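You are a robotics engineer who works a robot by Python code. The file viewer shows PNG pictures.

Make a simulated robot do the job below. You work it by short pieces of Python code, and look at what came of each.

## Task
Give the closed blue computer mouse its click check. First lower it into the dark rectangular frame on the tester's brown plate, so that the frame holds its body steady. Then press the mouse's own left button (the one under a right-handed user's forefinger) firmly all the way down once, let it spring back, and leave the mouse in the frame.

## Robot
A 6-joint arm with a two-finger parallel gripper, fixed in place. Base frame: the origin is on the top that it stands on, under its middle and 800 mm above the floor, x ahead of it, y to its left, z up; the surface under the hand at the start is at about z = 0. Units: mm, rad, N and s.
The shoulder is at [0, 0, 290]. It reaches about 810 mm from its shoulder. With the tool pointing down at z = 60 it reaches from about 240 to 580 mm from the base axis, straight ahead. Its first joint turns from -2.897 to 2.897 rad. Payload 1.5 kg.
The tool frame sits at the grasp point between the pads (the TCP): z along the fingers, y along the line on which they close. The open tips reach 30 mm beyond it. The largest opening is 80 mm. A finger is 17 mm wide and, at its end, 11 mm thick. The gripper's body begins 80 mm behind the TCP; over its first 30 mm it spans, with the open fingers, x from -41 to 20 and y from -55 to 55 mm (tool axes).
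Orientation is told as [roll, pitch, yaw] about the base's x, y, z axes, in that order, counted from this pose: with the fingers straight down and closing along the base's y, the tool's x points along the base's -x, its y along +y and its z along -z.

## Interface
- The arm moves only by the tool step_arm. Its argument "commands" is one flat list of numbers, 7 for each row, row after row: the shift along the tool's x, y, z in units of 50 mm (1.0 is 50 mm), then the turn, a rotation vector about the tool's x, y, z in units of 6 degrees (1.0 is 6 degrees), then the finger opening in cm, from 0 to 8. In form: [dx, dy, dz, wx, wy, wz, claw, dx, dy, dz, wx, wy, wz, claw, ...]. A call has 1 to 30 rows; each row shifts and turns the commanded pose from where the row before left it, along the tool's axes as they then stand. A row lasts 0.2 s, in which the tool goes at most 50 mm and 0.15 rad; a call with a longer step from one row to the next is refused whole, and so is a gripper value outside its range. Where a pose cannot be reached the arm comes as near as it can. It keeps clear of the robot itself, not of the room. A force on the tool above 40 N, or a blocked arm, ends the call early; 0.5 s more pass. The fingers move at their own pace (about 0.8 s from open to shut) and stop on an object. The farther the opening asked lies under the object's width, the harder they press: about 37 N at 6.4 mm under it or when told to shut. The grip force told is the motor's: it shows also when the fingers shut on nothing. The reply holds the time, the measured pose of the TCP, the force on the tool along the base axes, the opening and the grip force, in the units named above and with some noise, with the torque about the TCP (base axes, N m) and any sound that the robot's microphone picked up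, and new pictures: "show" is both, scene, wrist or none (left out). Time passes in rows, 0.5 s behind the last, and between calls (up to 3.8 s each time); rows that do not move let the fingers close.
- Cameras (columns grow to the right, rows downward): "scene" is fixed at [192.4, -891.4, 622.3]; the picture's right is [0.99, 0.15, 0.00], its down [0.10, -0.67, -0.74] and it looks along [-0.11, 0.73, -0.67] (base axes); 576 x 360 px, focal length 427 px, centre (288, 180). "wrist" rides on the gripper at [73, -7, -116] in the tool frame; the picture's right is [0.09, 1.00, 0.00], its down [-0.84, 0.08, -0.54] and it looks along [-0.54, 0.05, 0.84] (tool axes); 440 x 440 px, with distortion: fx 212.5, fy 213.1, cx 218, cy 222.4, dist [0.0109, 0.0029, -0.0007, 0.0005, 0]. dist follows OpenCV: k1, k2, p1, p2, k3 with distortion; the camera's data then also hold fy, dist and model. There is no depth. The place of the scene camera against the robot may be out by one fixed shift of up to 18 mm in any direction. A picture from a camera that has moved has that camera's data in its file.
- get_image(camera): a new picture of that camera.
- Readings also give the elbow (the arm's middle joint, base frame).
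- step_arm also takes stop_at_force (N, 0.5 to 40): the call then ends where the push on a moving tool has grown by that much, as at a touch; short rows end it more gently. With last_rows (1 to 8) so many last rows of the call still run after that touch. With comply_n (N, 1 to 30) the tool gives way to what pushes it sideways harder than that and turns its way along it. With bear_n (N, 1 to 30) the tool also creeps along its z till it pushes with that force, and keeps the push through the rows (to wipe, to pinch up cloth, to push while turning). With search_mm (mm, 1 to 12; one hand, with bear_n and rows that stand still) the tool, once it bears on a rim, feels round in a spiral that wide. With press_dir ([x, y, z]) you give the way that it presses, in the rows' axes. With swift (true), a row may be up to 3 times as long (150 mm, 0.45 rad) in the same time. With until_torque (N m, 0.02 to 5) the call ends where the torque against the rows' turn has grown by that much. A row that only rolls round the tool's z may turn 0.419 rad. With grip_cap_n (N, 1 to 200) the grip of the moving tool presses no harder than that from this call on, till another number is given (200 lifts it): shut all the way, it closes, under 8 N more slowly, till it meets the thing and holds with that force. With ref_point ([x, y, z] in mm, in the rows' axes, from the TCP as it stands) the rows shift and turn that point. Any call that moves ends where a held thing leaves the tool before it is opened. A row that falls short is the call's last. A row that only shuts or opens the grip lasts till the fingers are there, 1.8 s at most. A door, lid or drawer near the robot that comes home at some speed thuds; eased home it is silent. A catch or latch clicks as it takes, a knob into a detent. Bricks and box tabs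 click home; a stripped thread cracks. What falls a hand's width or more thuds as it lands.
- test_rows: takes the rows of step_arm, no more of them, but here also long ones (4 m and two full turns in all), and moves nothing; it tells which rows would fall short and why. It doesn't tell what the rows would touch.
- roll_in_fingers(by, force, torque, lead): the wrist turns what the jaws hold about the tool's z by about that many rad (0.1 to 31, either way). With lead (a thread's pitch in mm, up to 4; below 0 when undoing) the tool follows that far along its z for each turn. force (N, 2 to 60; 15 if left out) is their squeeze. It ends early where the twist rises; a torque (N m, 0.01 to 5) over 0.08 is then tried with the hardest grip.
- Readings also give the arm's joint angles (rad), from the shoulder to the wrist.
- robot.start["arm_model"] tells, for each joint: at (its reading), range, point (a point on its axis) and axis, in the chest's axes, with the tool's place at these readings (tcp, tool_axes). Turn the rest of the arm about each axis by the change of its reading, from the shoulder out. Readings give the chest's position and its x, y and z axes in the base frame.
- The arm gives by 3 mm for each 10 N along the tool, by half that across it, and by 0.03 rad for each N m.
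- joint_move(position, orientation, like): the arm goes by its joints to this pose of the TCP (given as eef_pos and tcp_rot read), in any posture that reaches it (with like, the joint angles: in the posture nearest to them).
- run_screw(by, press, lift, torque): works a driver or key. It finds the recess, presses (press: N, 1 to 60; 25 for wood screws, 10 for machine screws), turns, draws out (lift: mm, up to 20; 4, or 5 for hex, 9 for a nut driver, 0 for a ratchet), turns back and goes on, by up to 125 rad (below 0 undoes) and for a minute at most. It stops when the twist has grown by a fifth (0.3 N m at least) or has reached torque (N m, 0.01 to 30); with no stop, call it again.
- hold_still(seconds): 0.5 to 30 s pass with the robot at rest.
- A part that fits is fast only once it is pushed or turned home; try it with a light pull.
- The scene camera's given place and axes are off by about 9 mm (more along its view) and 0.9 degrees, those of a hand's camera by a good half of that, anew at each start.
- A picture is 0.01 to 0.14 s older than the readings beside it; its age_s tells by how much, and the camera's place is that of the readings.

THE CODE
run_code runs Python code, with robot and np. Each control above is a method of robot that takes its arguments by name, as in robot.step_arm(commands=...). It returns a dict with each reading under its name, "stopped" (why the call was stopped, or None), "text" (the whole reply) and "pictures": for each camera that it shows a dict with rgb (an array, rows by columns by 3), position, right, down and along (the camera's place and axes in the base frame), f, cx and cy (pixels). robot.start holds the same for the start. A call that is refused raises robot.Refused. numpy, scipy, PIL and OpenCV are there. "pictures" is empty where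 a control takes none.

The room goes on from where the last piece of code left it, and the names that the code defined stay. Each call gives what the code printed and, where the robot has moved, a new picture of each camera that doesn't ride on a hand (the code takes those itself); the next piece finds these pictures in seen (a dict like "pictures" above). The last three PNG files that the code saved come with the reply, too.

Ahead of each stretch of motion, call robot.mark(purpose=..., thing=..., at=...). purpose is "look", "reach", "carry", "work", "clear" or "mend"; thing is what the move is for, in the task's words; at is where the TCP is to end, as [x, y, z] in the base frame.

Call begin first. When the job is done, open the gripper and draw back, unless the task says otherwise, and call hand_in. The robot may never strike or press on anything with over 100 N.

Request:
begin()

```text
The code runs in /workdir/runs/start0.
t: 0.0
eef_pos: [-13.3, -345.2, 271.8]
tcp_rot: [0.0, -0.002, 0.0]
contact_force: [0.3, -1.0, 0.2]
moment: [0.01, -0.01, -0.01]
gripper_width: 80.1
gripper_force: 0.0
joint angles: [1.611, 0.157, 0.0, 1.827, -0.386, 1.367, -1.997]
elbow: [-1.4, -74.0, 582.6]
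chest position: [-0.8, -0.5, 290.2]
chest axes: [[1.0, 0.0, 0.0], [0.0, 1.0, 0.0], [0.0, 0.0, 1.0]]
at 0 s; pictures: scene
```

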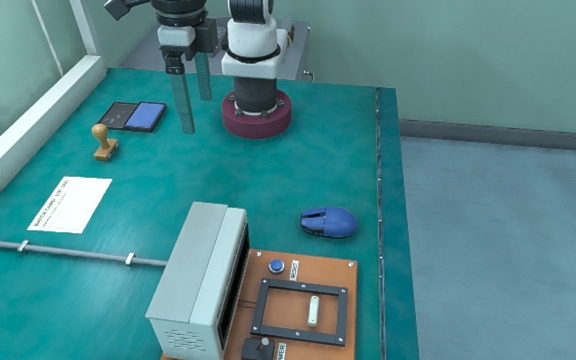

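```python
from PIL import Image
import cv2, json
print(robot.start.keys())
print(robot.start['arm_model'])
for k,v in robot.start['pictures'].items():
    print(k,{a:(b if a!='rgb' else b.shape) for a,b in v.items()})
s=robot.get_image(camera='scene')
w=robot.get_image(camera='wrist')
print(s.keys())
S0=s['pictures']['scene'];W0=w['pictures']['wrist']
print({a:(b if a!='rgb' else b.shape) for a,b in W0.items()})
def up(rgb,name,k=2,box=None):
    im=Image.fromarray(np.asarray(rgb).astype(np.uint8))
    if box: im=im.crop(box)
    im.resize((int(im.width*k),int(im.height*k)),Image.LANCZOS).save(name)
up(S0['rgb'],'s.png',2.5)
up(S0['rgb'],'s2.png',6,(220,190,400,360))
up(W0['rgb'],'w.png',2.5)
```

```text
dict_keys(['stopped', 'text', 't', 'eef_pos', 'tcp_rot', 'contact_force', 'moment', 'gripper_width', 'gripper_force', 'joint angles', 'elbow', 'chest position', 'chest axes', 'pictures', 'arm_model'])
{'at': [1.61042, 0.1576, 0.0, 1.82701, -0.38642, 1.36607, -1.99701], 'range': [[-2.86234, 2.86234], [-1.46608, 2.05949], [0.0, 0.0], [0.03491, 2.56563], [-2.86234, 2.86234], [-2.86234, 2.86234], [-3.00197, 3.00197]], 'point': [[0.0, 0.0, -100.0], [0.0, 0.0, 0.0], [-0.6, -14.1, 88.9], [-3.0, -76.7, 291.6], [-6.8, -170.7, 283.0], [-13.7, -344.9, 206.5], [-13.7, -344.9, 136.5]], 'axis': [[0.0, 0.0, -1.0], [0.9992, -0.0396, 0.0], [0.0, 0.0, 0.0], [0.9992, -0.0396, 0.0], [-0.0363, -0.9149, -0.4021], [0.7885, -0.3582, -0.4999], [0.0, -0.0006, -1.0]], 'slides': [False, False, False, False, False, False, False], 'tcp': [-13.7, -345.0, -18.5], 'tool_axes': [[-1.0, 0.0, 0.0], [0.0, 1.0, -0.0006], [0.0, -0.0006, -1.0]]}
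scene {'position': array([ 192.4, -891.4,  622.3]), 'right': array([0.9882, 0.1535, 0.    ]), 'down': array([ 0.1035, -0.6666, -0.7382]), 'along': array([-0.1133,  0.7295, -0.6746]), 'f': 427.1, 'cx': 288.0, 'cy': 180.0, 'age_s': 0.041, 'rgb': (360, 576, 3)}
wrist {'position': array([ -85.5, -353.8,  388.3]), 'right': array([-9.140e-02,  9.959e-01, -5.000e-04]), 'down': array([0.8368, 0.077 , 0.5421]), 'along': array([ 0.5398,  0.0491, -0.8403]), 'f': 212.5, 'cx': 218.0, 'cy': 222.4, 'fy': 213.1, 'dist': array([ 0.0109,  0.0029, -0.0007,  0.0005,  0.    ]), 'model': 'radial', 'age_s': 0.027, 'rgb': (440, 440, 3)}
dict_keys(['stopped', 'text', 'taken', 'pictures'])
{'position': array([ -85.5, -353.8,  388.3]), 'right': array([-9.140e-02,  9.959e-01, -5.000e-04]), 'down': array([0.8368, 0.077 , 0.5421]), 'along': array([ 0.5398,  0.0491, -0.8403]), 'f': 212.5, 'cx': 218.0, 'cy': 222.4, 'fy': 213.1, 'dist': array([ 0.0109,  0.0029, -0.0007,  0.0005,  0.    ]), 'model': 'radial', 'age_s': 0.027, 'rgb': (440, 440, 3)}
at 0 s; pictures: s.png, s2.png, w.png
```

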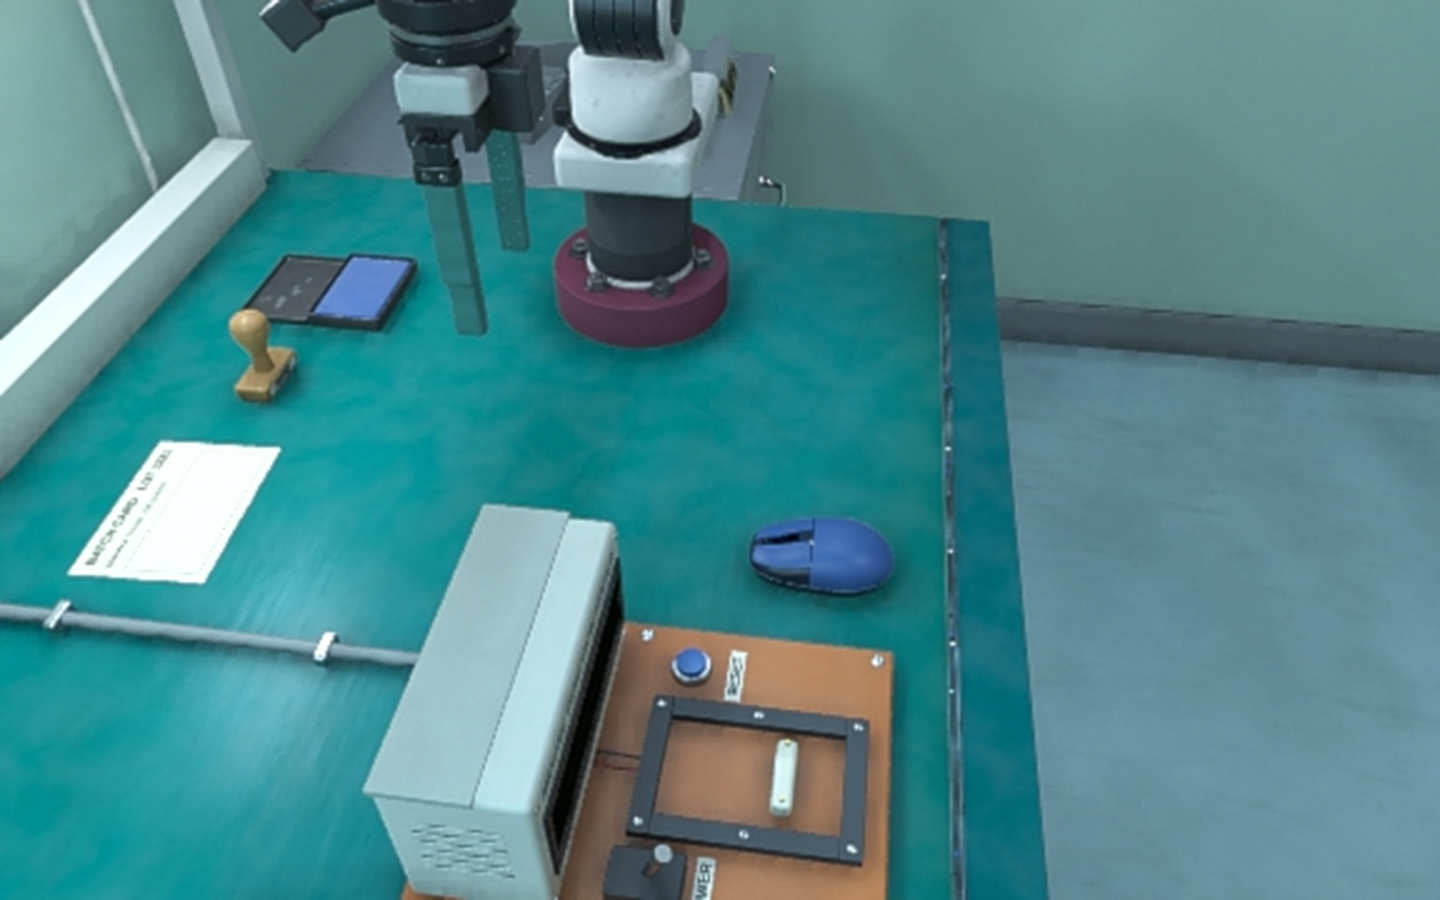

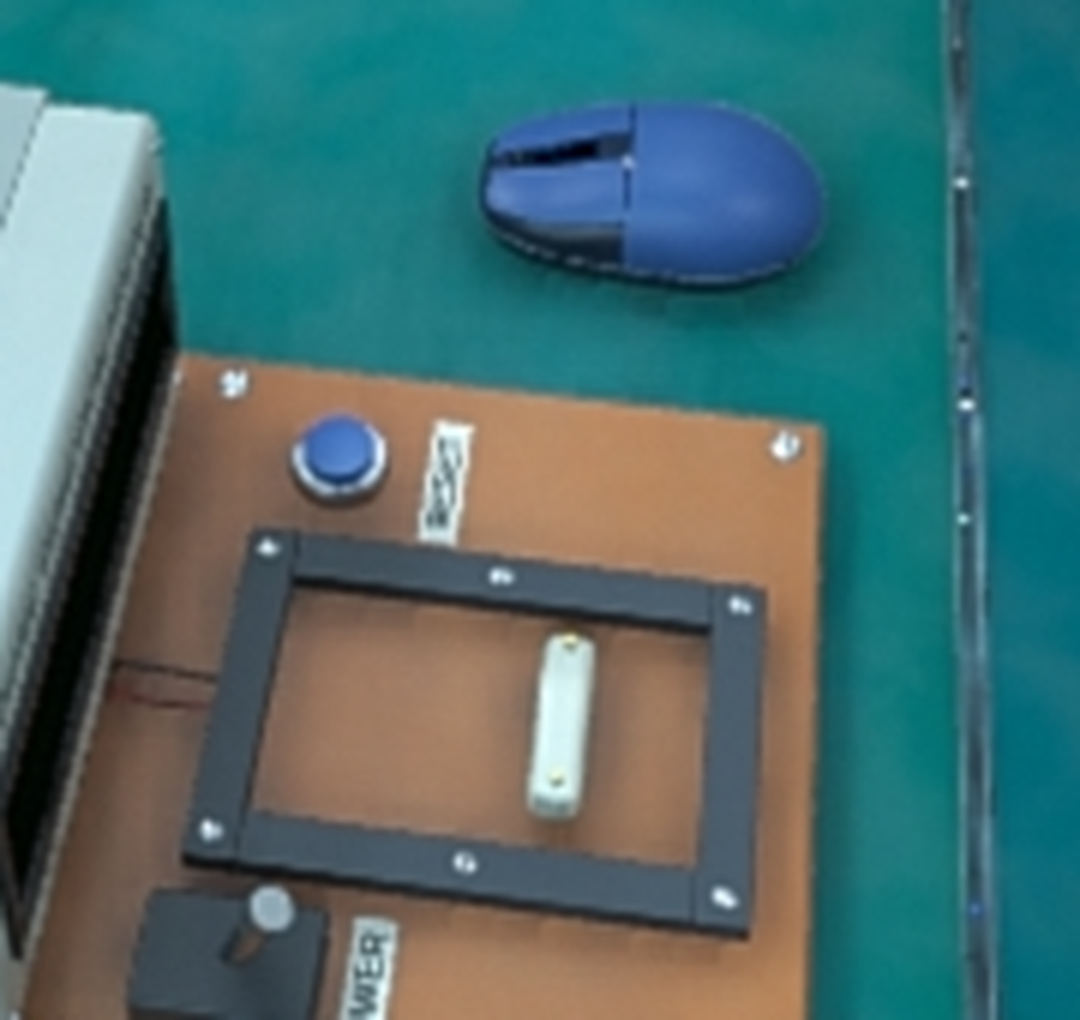

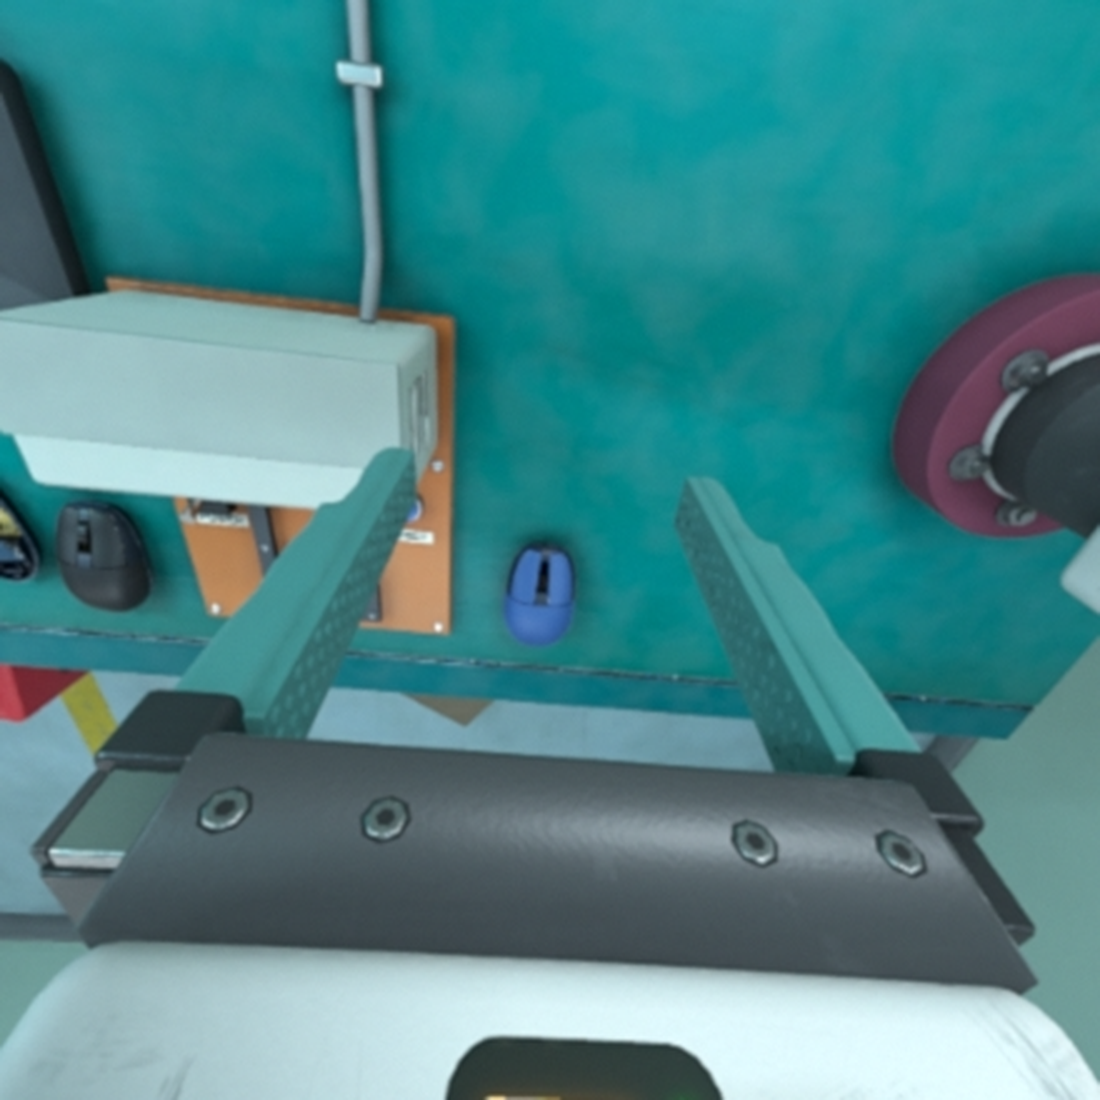

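```python
def avg(cam,n=12):
    ps=[robot.get_image(camera=cam)['pictures'][cam] for _ in range(n)]
    P=dict(ps[-1]); P['rgb']=np.mean([p['rgb'].astype(float) for p in ps],0)
    for k in ['position','right','down','along']: P[k]=np.mean([p[k] for p in ps],0)
    return P
def ray(P,u,v):
    if 'dist' in P:
        K=np.array([[P['f'],0,P['cx']],[0,P['fy'],P['cy']],[0,0,1]])
        x,y=cv2.undistortPoints(np.array([[[u,v]]],float),K,np.array(P['dist']))[0,0]
    else: x,y=(u-P['cx'])/P['f'],(v-P['cy'])/P['f']
    d=P['along']+x*P['right']+y*P['down']
    return d/np.linalg.norm(d)
def atz(P,u,v,z):
    d=ray(P,u,v); return P['position']+d*(z-P['position'][2])/d[2]
def proj(P,X):
    d=np.array(X,float)-P['position']; c=np.array([d@P['right'],d@P['down'],d@P['along']])
    if 'dist' in P:
        K=np.array([[P['f'],0,P['cx']],[0,P['fy'],P['cy']],[0,0,1]])
        return cv2.projectPoints(c.reshape(1,3),np.zeros(3),np.zeros(3),K,np.array(P['dist']))[0].ravel()
    return np.array([P['cx']+P['f']*c[0]/c[2],P['cy']+P['f']*c[1]/c[2]])
def tri(obs):
    A=np.zeros((3,3));b=np.zeros(3)
    for P,u,v in obs:
        d=ray(P,u,v);M=np.eye(3)-np.outer(d,d);A+=M;b+=M@P['position']
    X=np.linalg.solve(A,b)
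    return X,[np.round(proj(P,X)-[u,v],1) for P,u,v in obs]
np.set_printoptions(precision=2,suppress=True)
S0=avg('scene');W0=avg('wrist')
up(S0['rgb'],'s2.png',10,(240,250,360,360))
up(S0['rgb'],'s3.png',14,(290,195,370,250))
up(W0['rgb'],'w.png',5,(0,170,250,300))
for n,(u,v),z in [('mouse nose',(300,222),12),('mouse tail',(357.5,225),12),('fr1',(264.5,281),18),('fr2',(343.3,291),18),('fr3',(340.7,339.5),18),('fr4',(255,328.3),18),('bar1',(315,297),15),('bar2',(312.6,319.6),15)]:
    print(n,atz(S0,u,v,z))
```

```text
mouse nose [ 130.85 -345.57   12.  ]
mouse tail [ 239.78 -336.37   12.  ]
fr1 [  90.5  -490.45   18.  ]
fr2 [ 221.38 -489.58   18.  ]
fr3 [ 222.47 -573.76   18.  ]
fr4 [  92.62 -575.8    18.  ]
bar1 [ 176.83 -505.89   15.  ]
bar2 [ 177.45 -546.3    15.  ]
at 0 s; pictures: s2.png, s3.png, w.png
```

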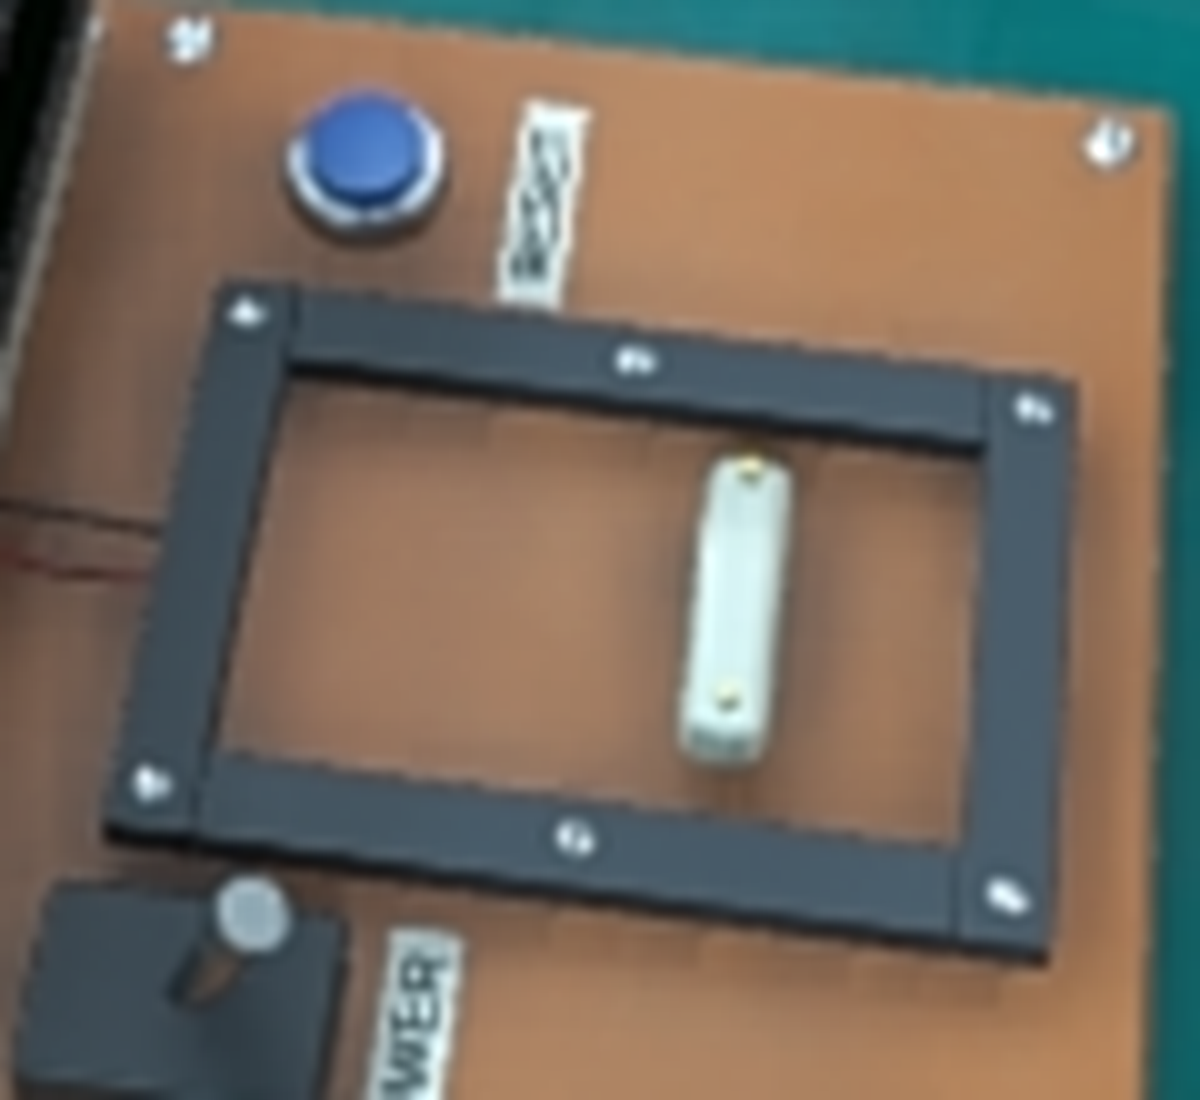

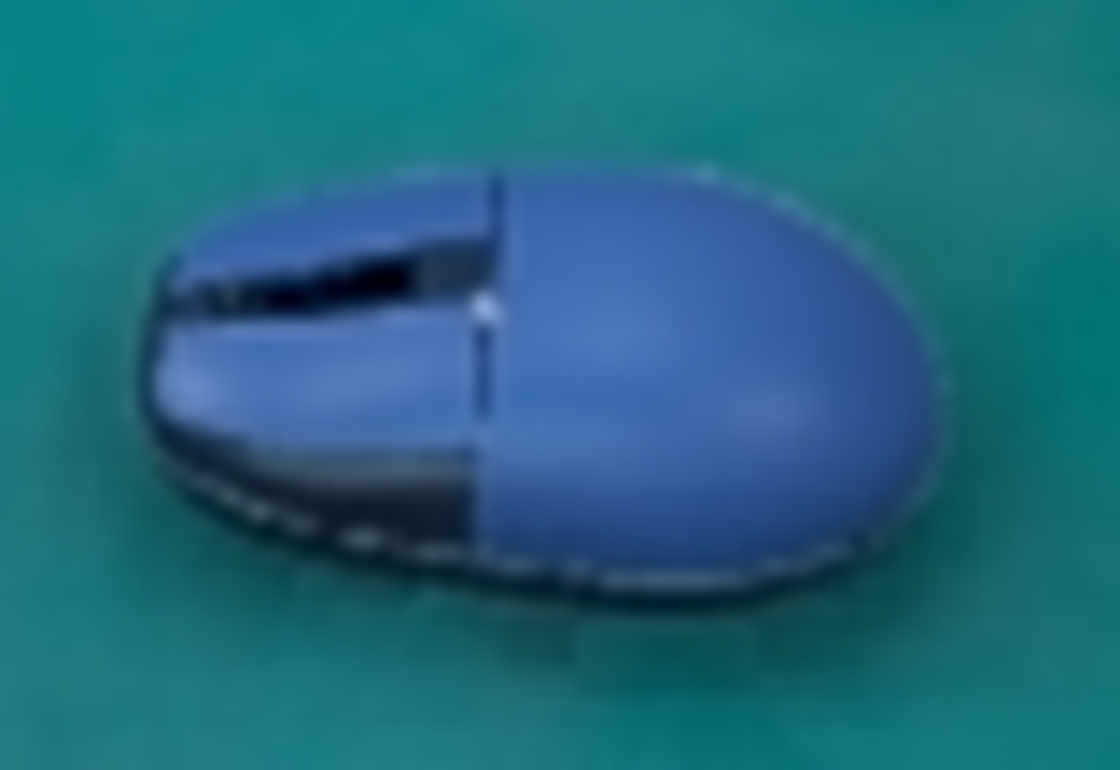

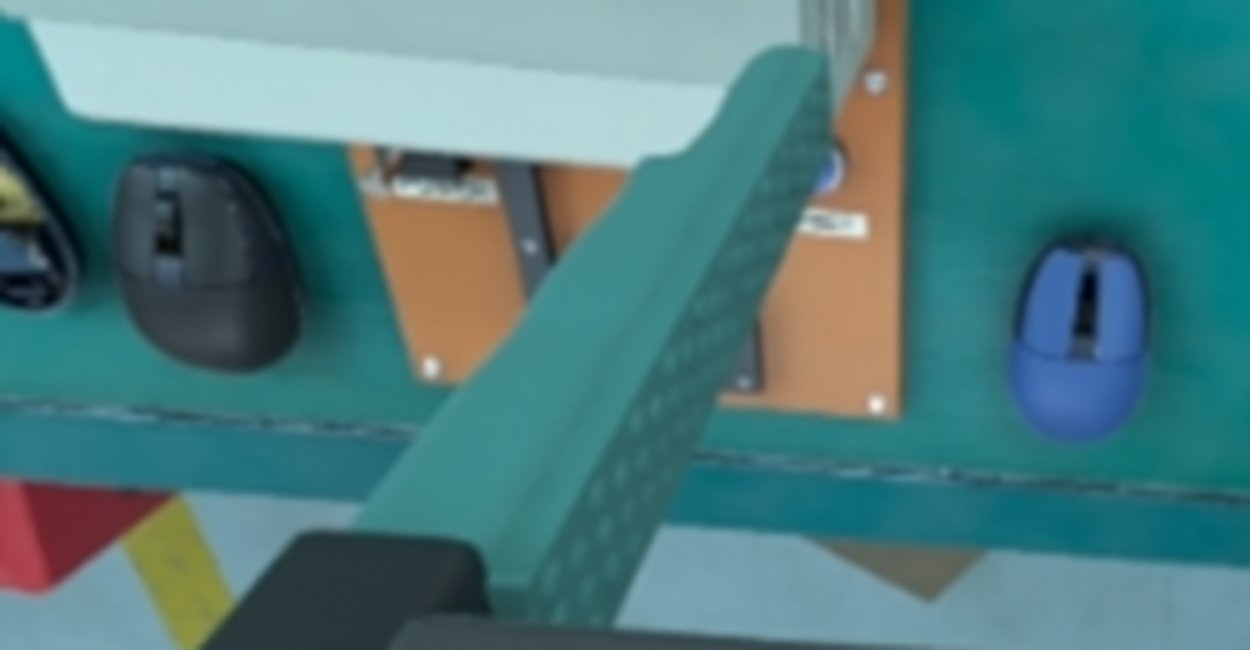

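```python
def c(u,v,k,x0=0,y0=0): return (x0+(u+0.5)/k-0.5,y0+(v+0.5)/k-0.5)
pts={'screwA':(c(190,40,10,240,250),c(875,81,5,0,170)),
'screwB':(c(1110,143,10,240,250),c(877,404,5,0,170)),
'fr2':(c(1033,408,10,240,250),c(744,382,5,0,170)),
'frmid':(c(575,838,10,240,250),c(530,246,5,0,170)),
'testertop':(c(483,505,2.5),c(398,363,2.5)),
'mouseseam':(c(494,265,14,290,195),c(1082,361,5,0,170)),
'clip':(c(326,643,2.5),c(360,72,2.5)),
}
for n,(a,b) in pts.items(): print(n,*tri([(S0,*a),(W0,*b)]))
for z in (110,120,130):
  print(z,[atz(S0,*c(u,v,2.5),z) for u,v in [(535,812),(365,792),(483,505),(613,523)]])
# finger tips
p=np.array(robot.start['eef_pos'])
for dy in (-45,45): print(proj(S0,p+[0,dy,-30])*2.5, proj(W0,p+[-8,dy,-30])*2.5)
```

```text
screwA [  74.11 -425.49   12.24] [array([ 4.1, -2.3]), array([-2.4, -4. ])]
screwB [ 234.37 -425.54   13.88] [array([ 2.2, -2. ]), array([-1.1, -1.9])]
fr2 [ 224.32 -483.63   17.1 ] [array([ 2.4, -1.9]), array([-1.2, -1.9])]
frmid [ 161.74 -567.35   13.4 ] [array([ 3.7, -2.2]), array([-2. , -2.7])]
testertop [ -28.15 -423.64  125.38] [array([ 6.1, -2.1]), array([-4.9, -8.5])]
mouseseam [ 180.   -336.67   40.32] [array([ 2.2, -2.2]), array([-1.4, -2.4])]
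clip [-148.29 -464.88    3.34] [array([ 6.9, -0.5]), array([ -5.1, -11.7])]
110 [array([  53.74, -626.89,  110.  ]), array([ -37.98, -629.6 ,  110.  ]), array([ -43.62, -415.54,  110.  ]), array([  46.73, -418.45,  110.  ])]
120 [array([  56.44, -632.05,  120.  ]), array([ -33.49, -634.71,  120.  ]), array([ -39.02, -424.83,  120.  ]), array([  49.58, -427.68,  120.  ])]
130 [array([  59.15, -637.21,  130.  ]), array([ -28.99, -639.82,  130.  ]), array([ -34.41, -434.12,  130.  ]), array([  52.42, -436.91,  130.  ])]
[511.06 326.78] [401.65 458.51]
[551.08 248.09] [702.91 484.2 ]
at 0 s; pictures: none, as the robot has not moved
```

```python
from scipy.spatial.transform import Rotation as Ro
R0=np.diag([-1.,1,-1])
def Rof(rpy): return Ro.from_euler('xyz',rpy).as_matrix()@R0
print('wrist-only seam',atz(W0,*c(1082,361,5,0,170),36),'nose',atz(W0,*c(1092,238,5,0,170),12))
state={'r':robot.start}
def rows_to(way,claw,p0=None,Rs=None,step=30,rstep=0.1):
    p=np.array(state['r']['eef_pos'] if p0 is None else p0,float); R=Rof(state['r']['tcp_rot']) if Rs is None else Rs
    rows=[]
    for wp in way:
        q,rpy=np.array(wp[0],float),wp[1]; st=wp[2] if len(wp)>2 else step; cl=wp[3] if len(wp)>3 else claw
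        R1=Rof(rpy); rv=Ro.from_matrix(R.T@R1).as_rotvec()
        n=int(max(1,np.ceil(np.linalg.norm(q-p)/st),np.ceil(np.linalg.norm(rv)/rstep)))
        d=(q-p)/n
        for i in range(n):
            rows+=list(R.T@d/50)+list(np.degrees(rv/n)/6)+[cl]
            R=R@Ro.from_rotvec(rv/n).as_matrix()
        p=q
    return [float(x) for x in rows]
def go(way,claw,step=30,p0=None,Rs=None,**kw):
    r=robot.step_arm(commands=rows_to(way,claw,step=step,p0=p0,Rs=Rs),**kw); state['r']=r; print(r['text']); return r
way=[([165,-345,170],[0,0,0.05])]
print(robot.test_rows(commands=rows_to(way,8))['text'])
robot.mark(purpose='reach',thing='blue computer mouse',at=[165,-345,170])
r=go(way,8)
W1=avg('wrist');S1=avg('scene');W1['r']=r;S1['r']=r;W0['r']=robot.start;S0['r']=robot.start
up(W1['rgb'],'w.png',2.5)
```

```text
wrist-only seam [ 189.26 -332.98   36.  ] nose [ 143.48 -332.98   12.  ]
every row is in reach
t: 1.9
eef_pos: [163.5, -344.8, 168.0]
tcp_rot: [-0.003, 0.004, 0.046]
contact_force: [-1.2, -0.5, 0.2]
moment: [0.03, -0.01, 0.04]
gripper_width: 80.1
gripper_force: 0.0
joint angles: [1.126, 0.415, 0.0, 1.868, -0.274, 1.005, -1.435]
elbow: [65.0, -132.2, 553.7]
joints allow a turn about the tool's z of: [4.363, -1.571]
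chest position: [-0.8, -0.5, 290.2]
chest axes: [[1.0, 0.0, 0.0], [0.0, 1.0, 0.0], [0.0, 0.0, 1.0]]
at 2 s; pictures: scene, w.png
```

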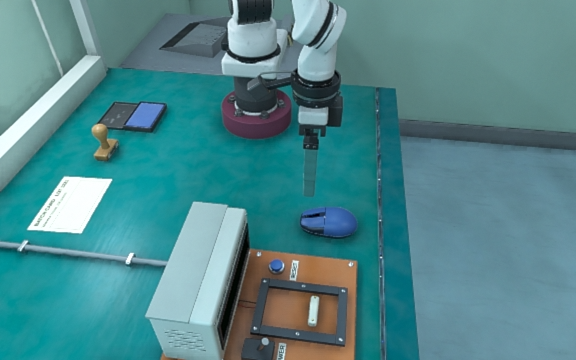

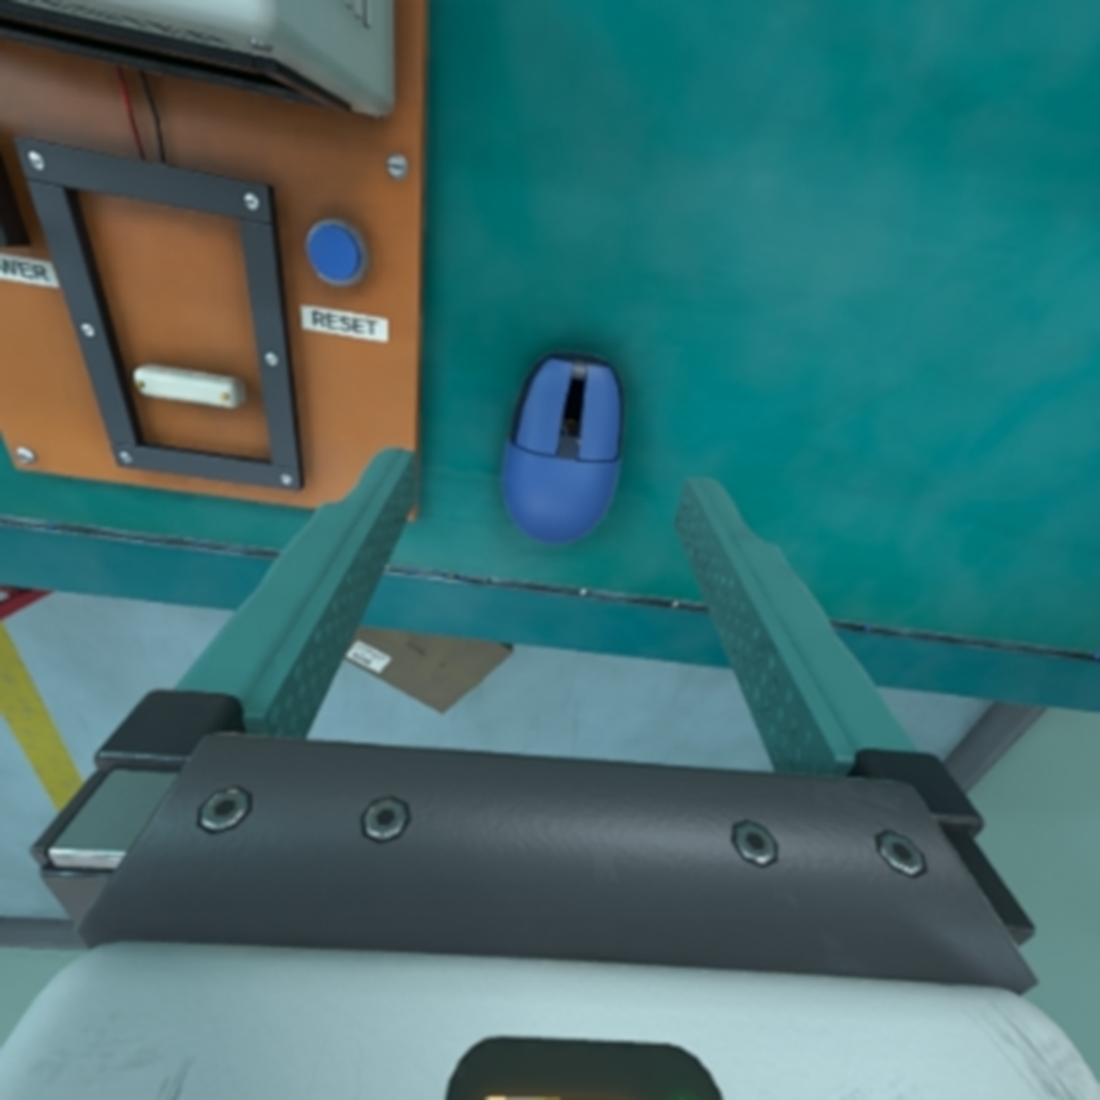

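```python
up(W1['rgb'],'a.png',7,(0,40,180,215))
up(W1['rgb'],'b.png',11,(180,130,270,230))
up(S1['rgb'],'c.png',6,(235,55,370,250))
```

```text
at 2 s; pictures: a.png, b.png, c.png
```

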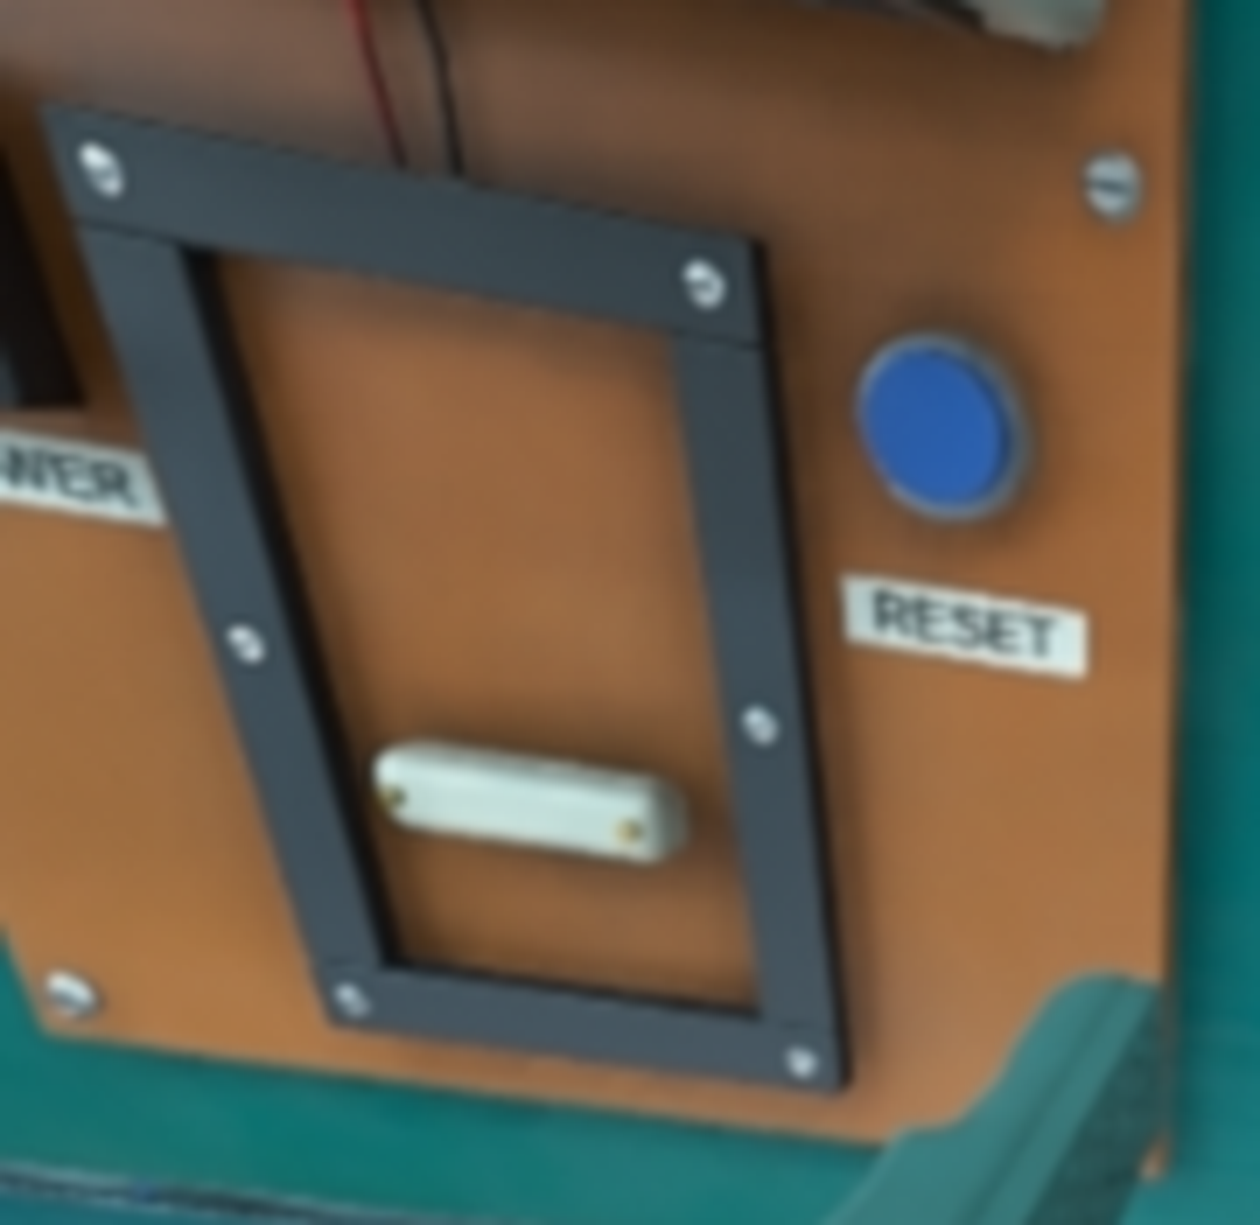

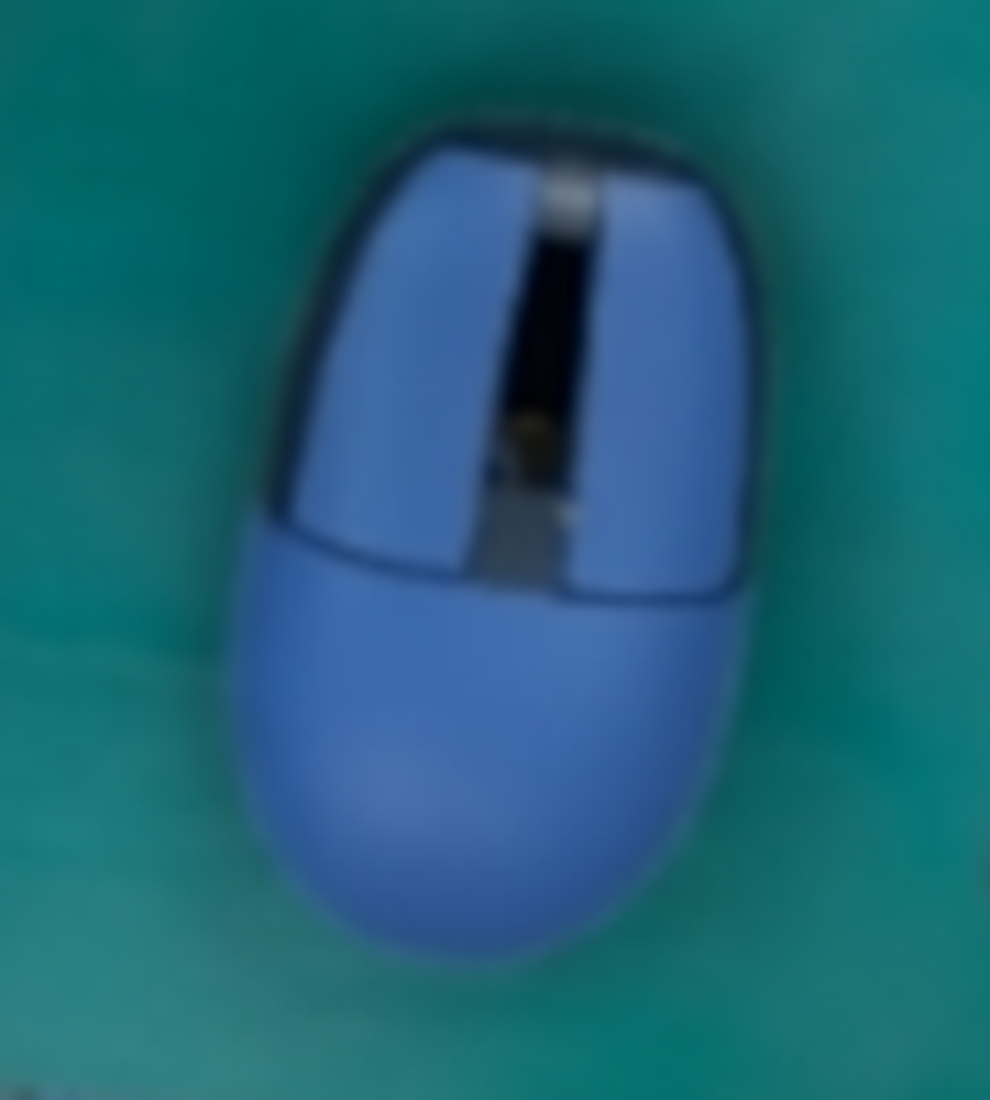

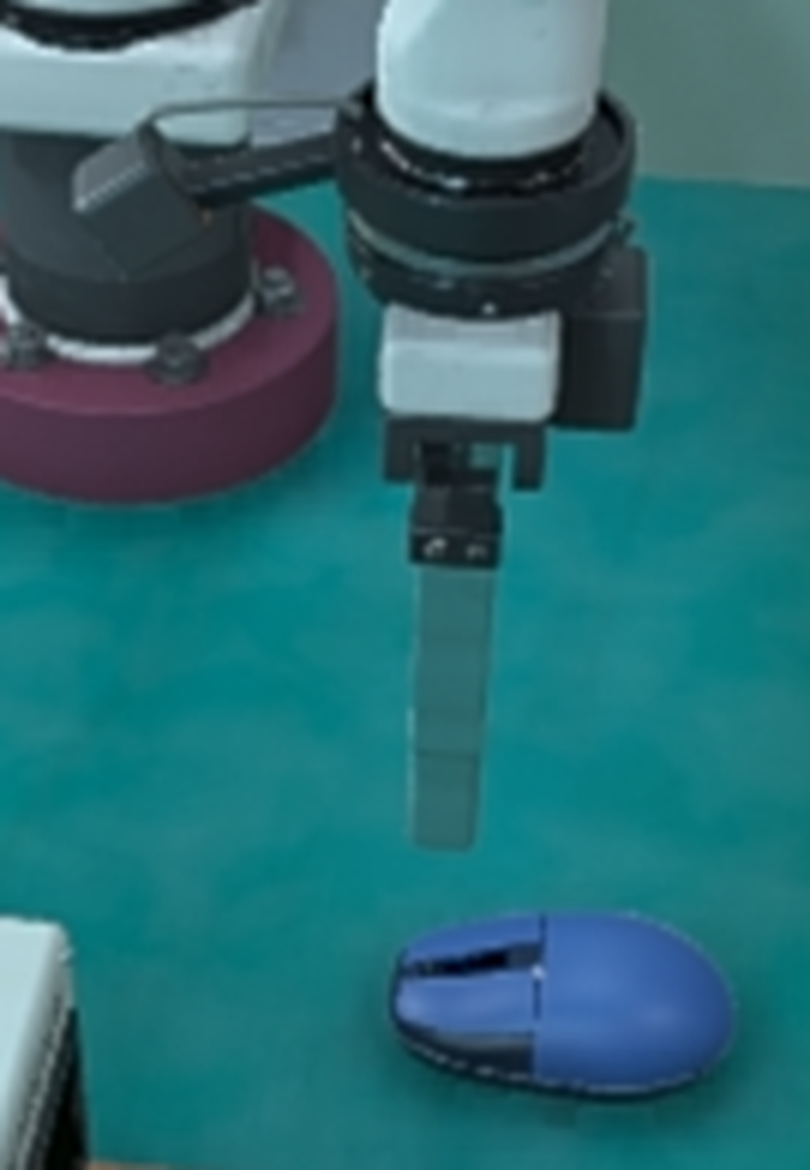

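```python
up(S0['rgb'],'a.png',12,(155,60,225,140))
up((W0['rgb']+W1['rgb'])/2,'b.png',6,(120,165,330,320))
up(W0['rgb'],'c.png',6,(120,165,330,320))
for P in (W0,W1):
    r=P['r'];R=Rof(r['tcp_rot']);print(R.T@(P['position']-r['eef_pos']),np.round(R.T@np.c_[P['right'],P['down'],P['along']],4).tolist())
print([robot.get_image(camera='wrist')['pictures']['wrist']['position'] for _ in range(4)])
```

```text
[  71.97   -8.6  -116.64] [[0.0914, -0.8379, -0.5381], [0.9959, 0.077, 0.0491], [0.0003, -0.5404, 0.8414]]
[  74.18   -5.56 -116.29] [[0.0906, -0.8385, -0.5374], [0.9959, 0.075, 0.0507], [-0.0022, -0.5397, 0.8419]]
[array([  90.1, -353.4,  284.6]), array([  90.1, -353.4,  284.6]), array([  90.1, -353.4,  284.6]), array([  90.1, -353.4,  284.6])]
at 2 s; pictures: a.png, b.png, c.png
```

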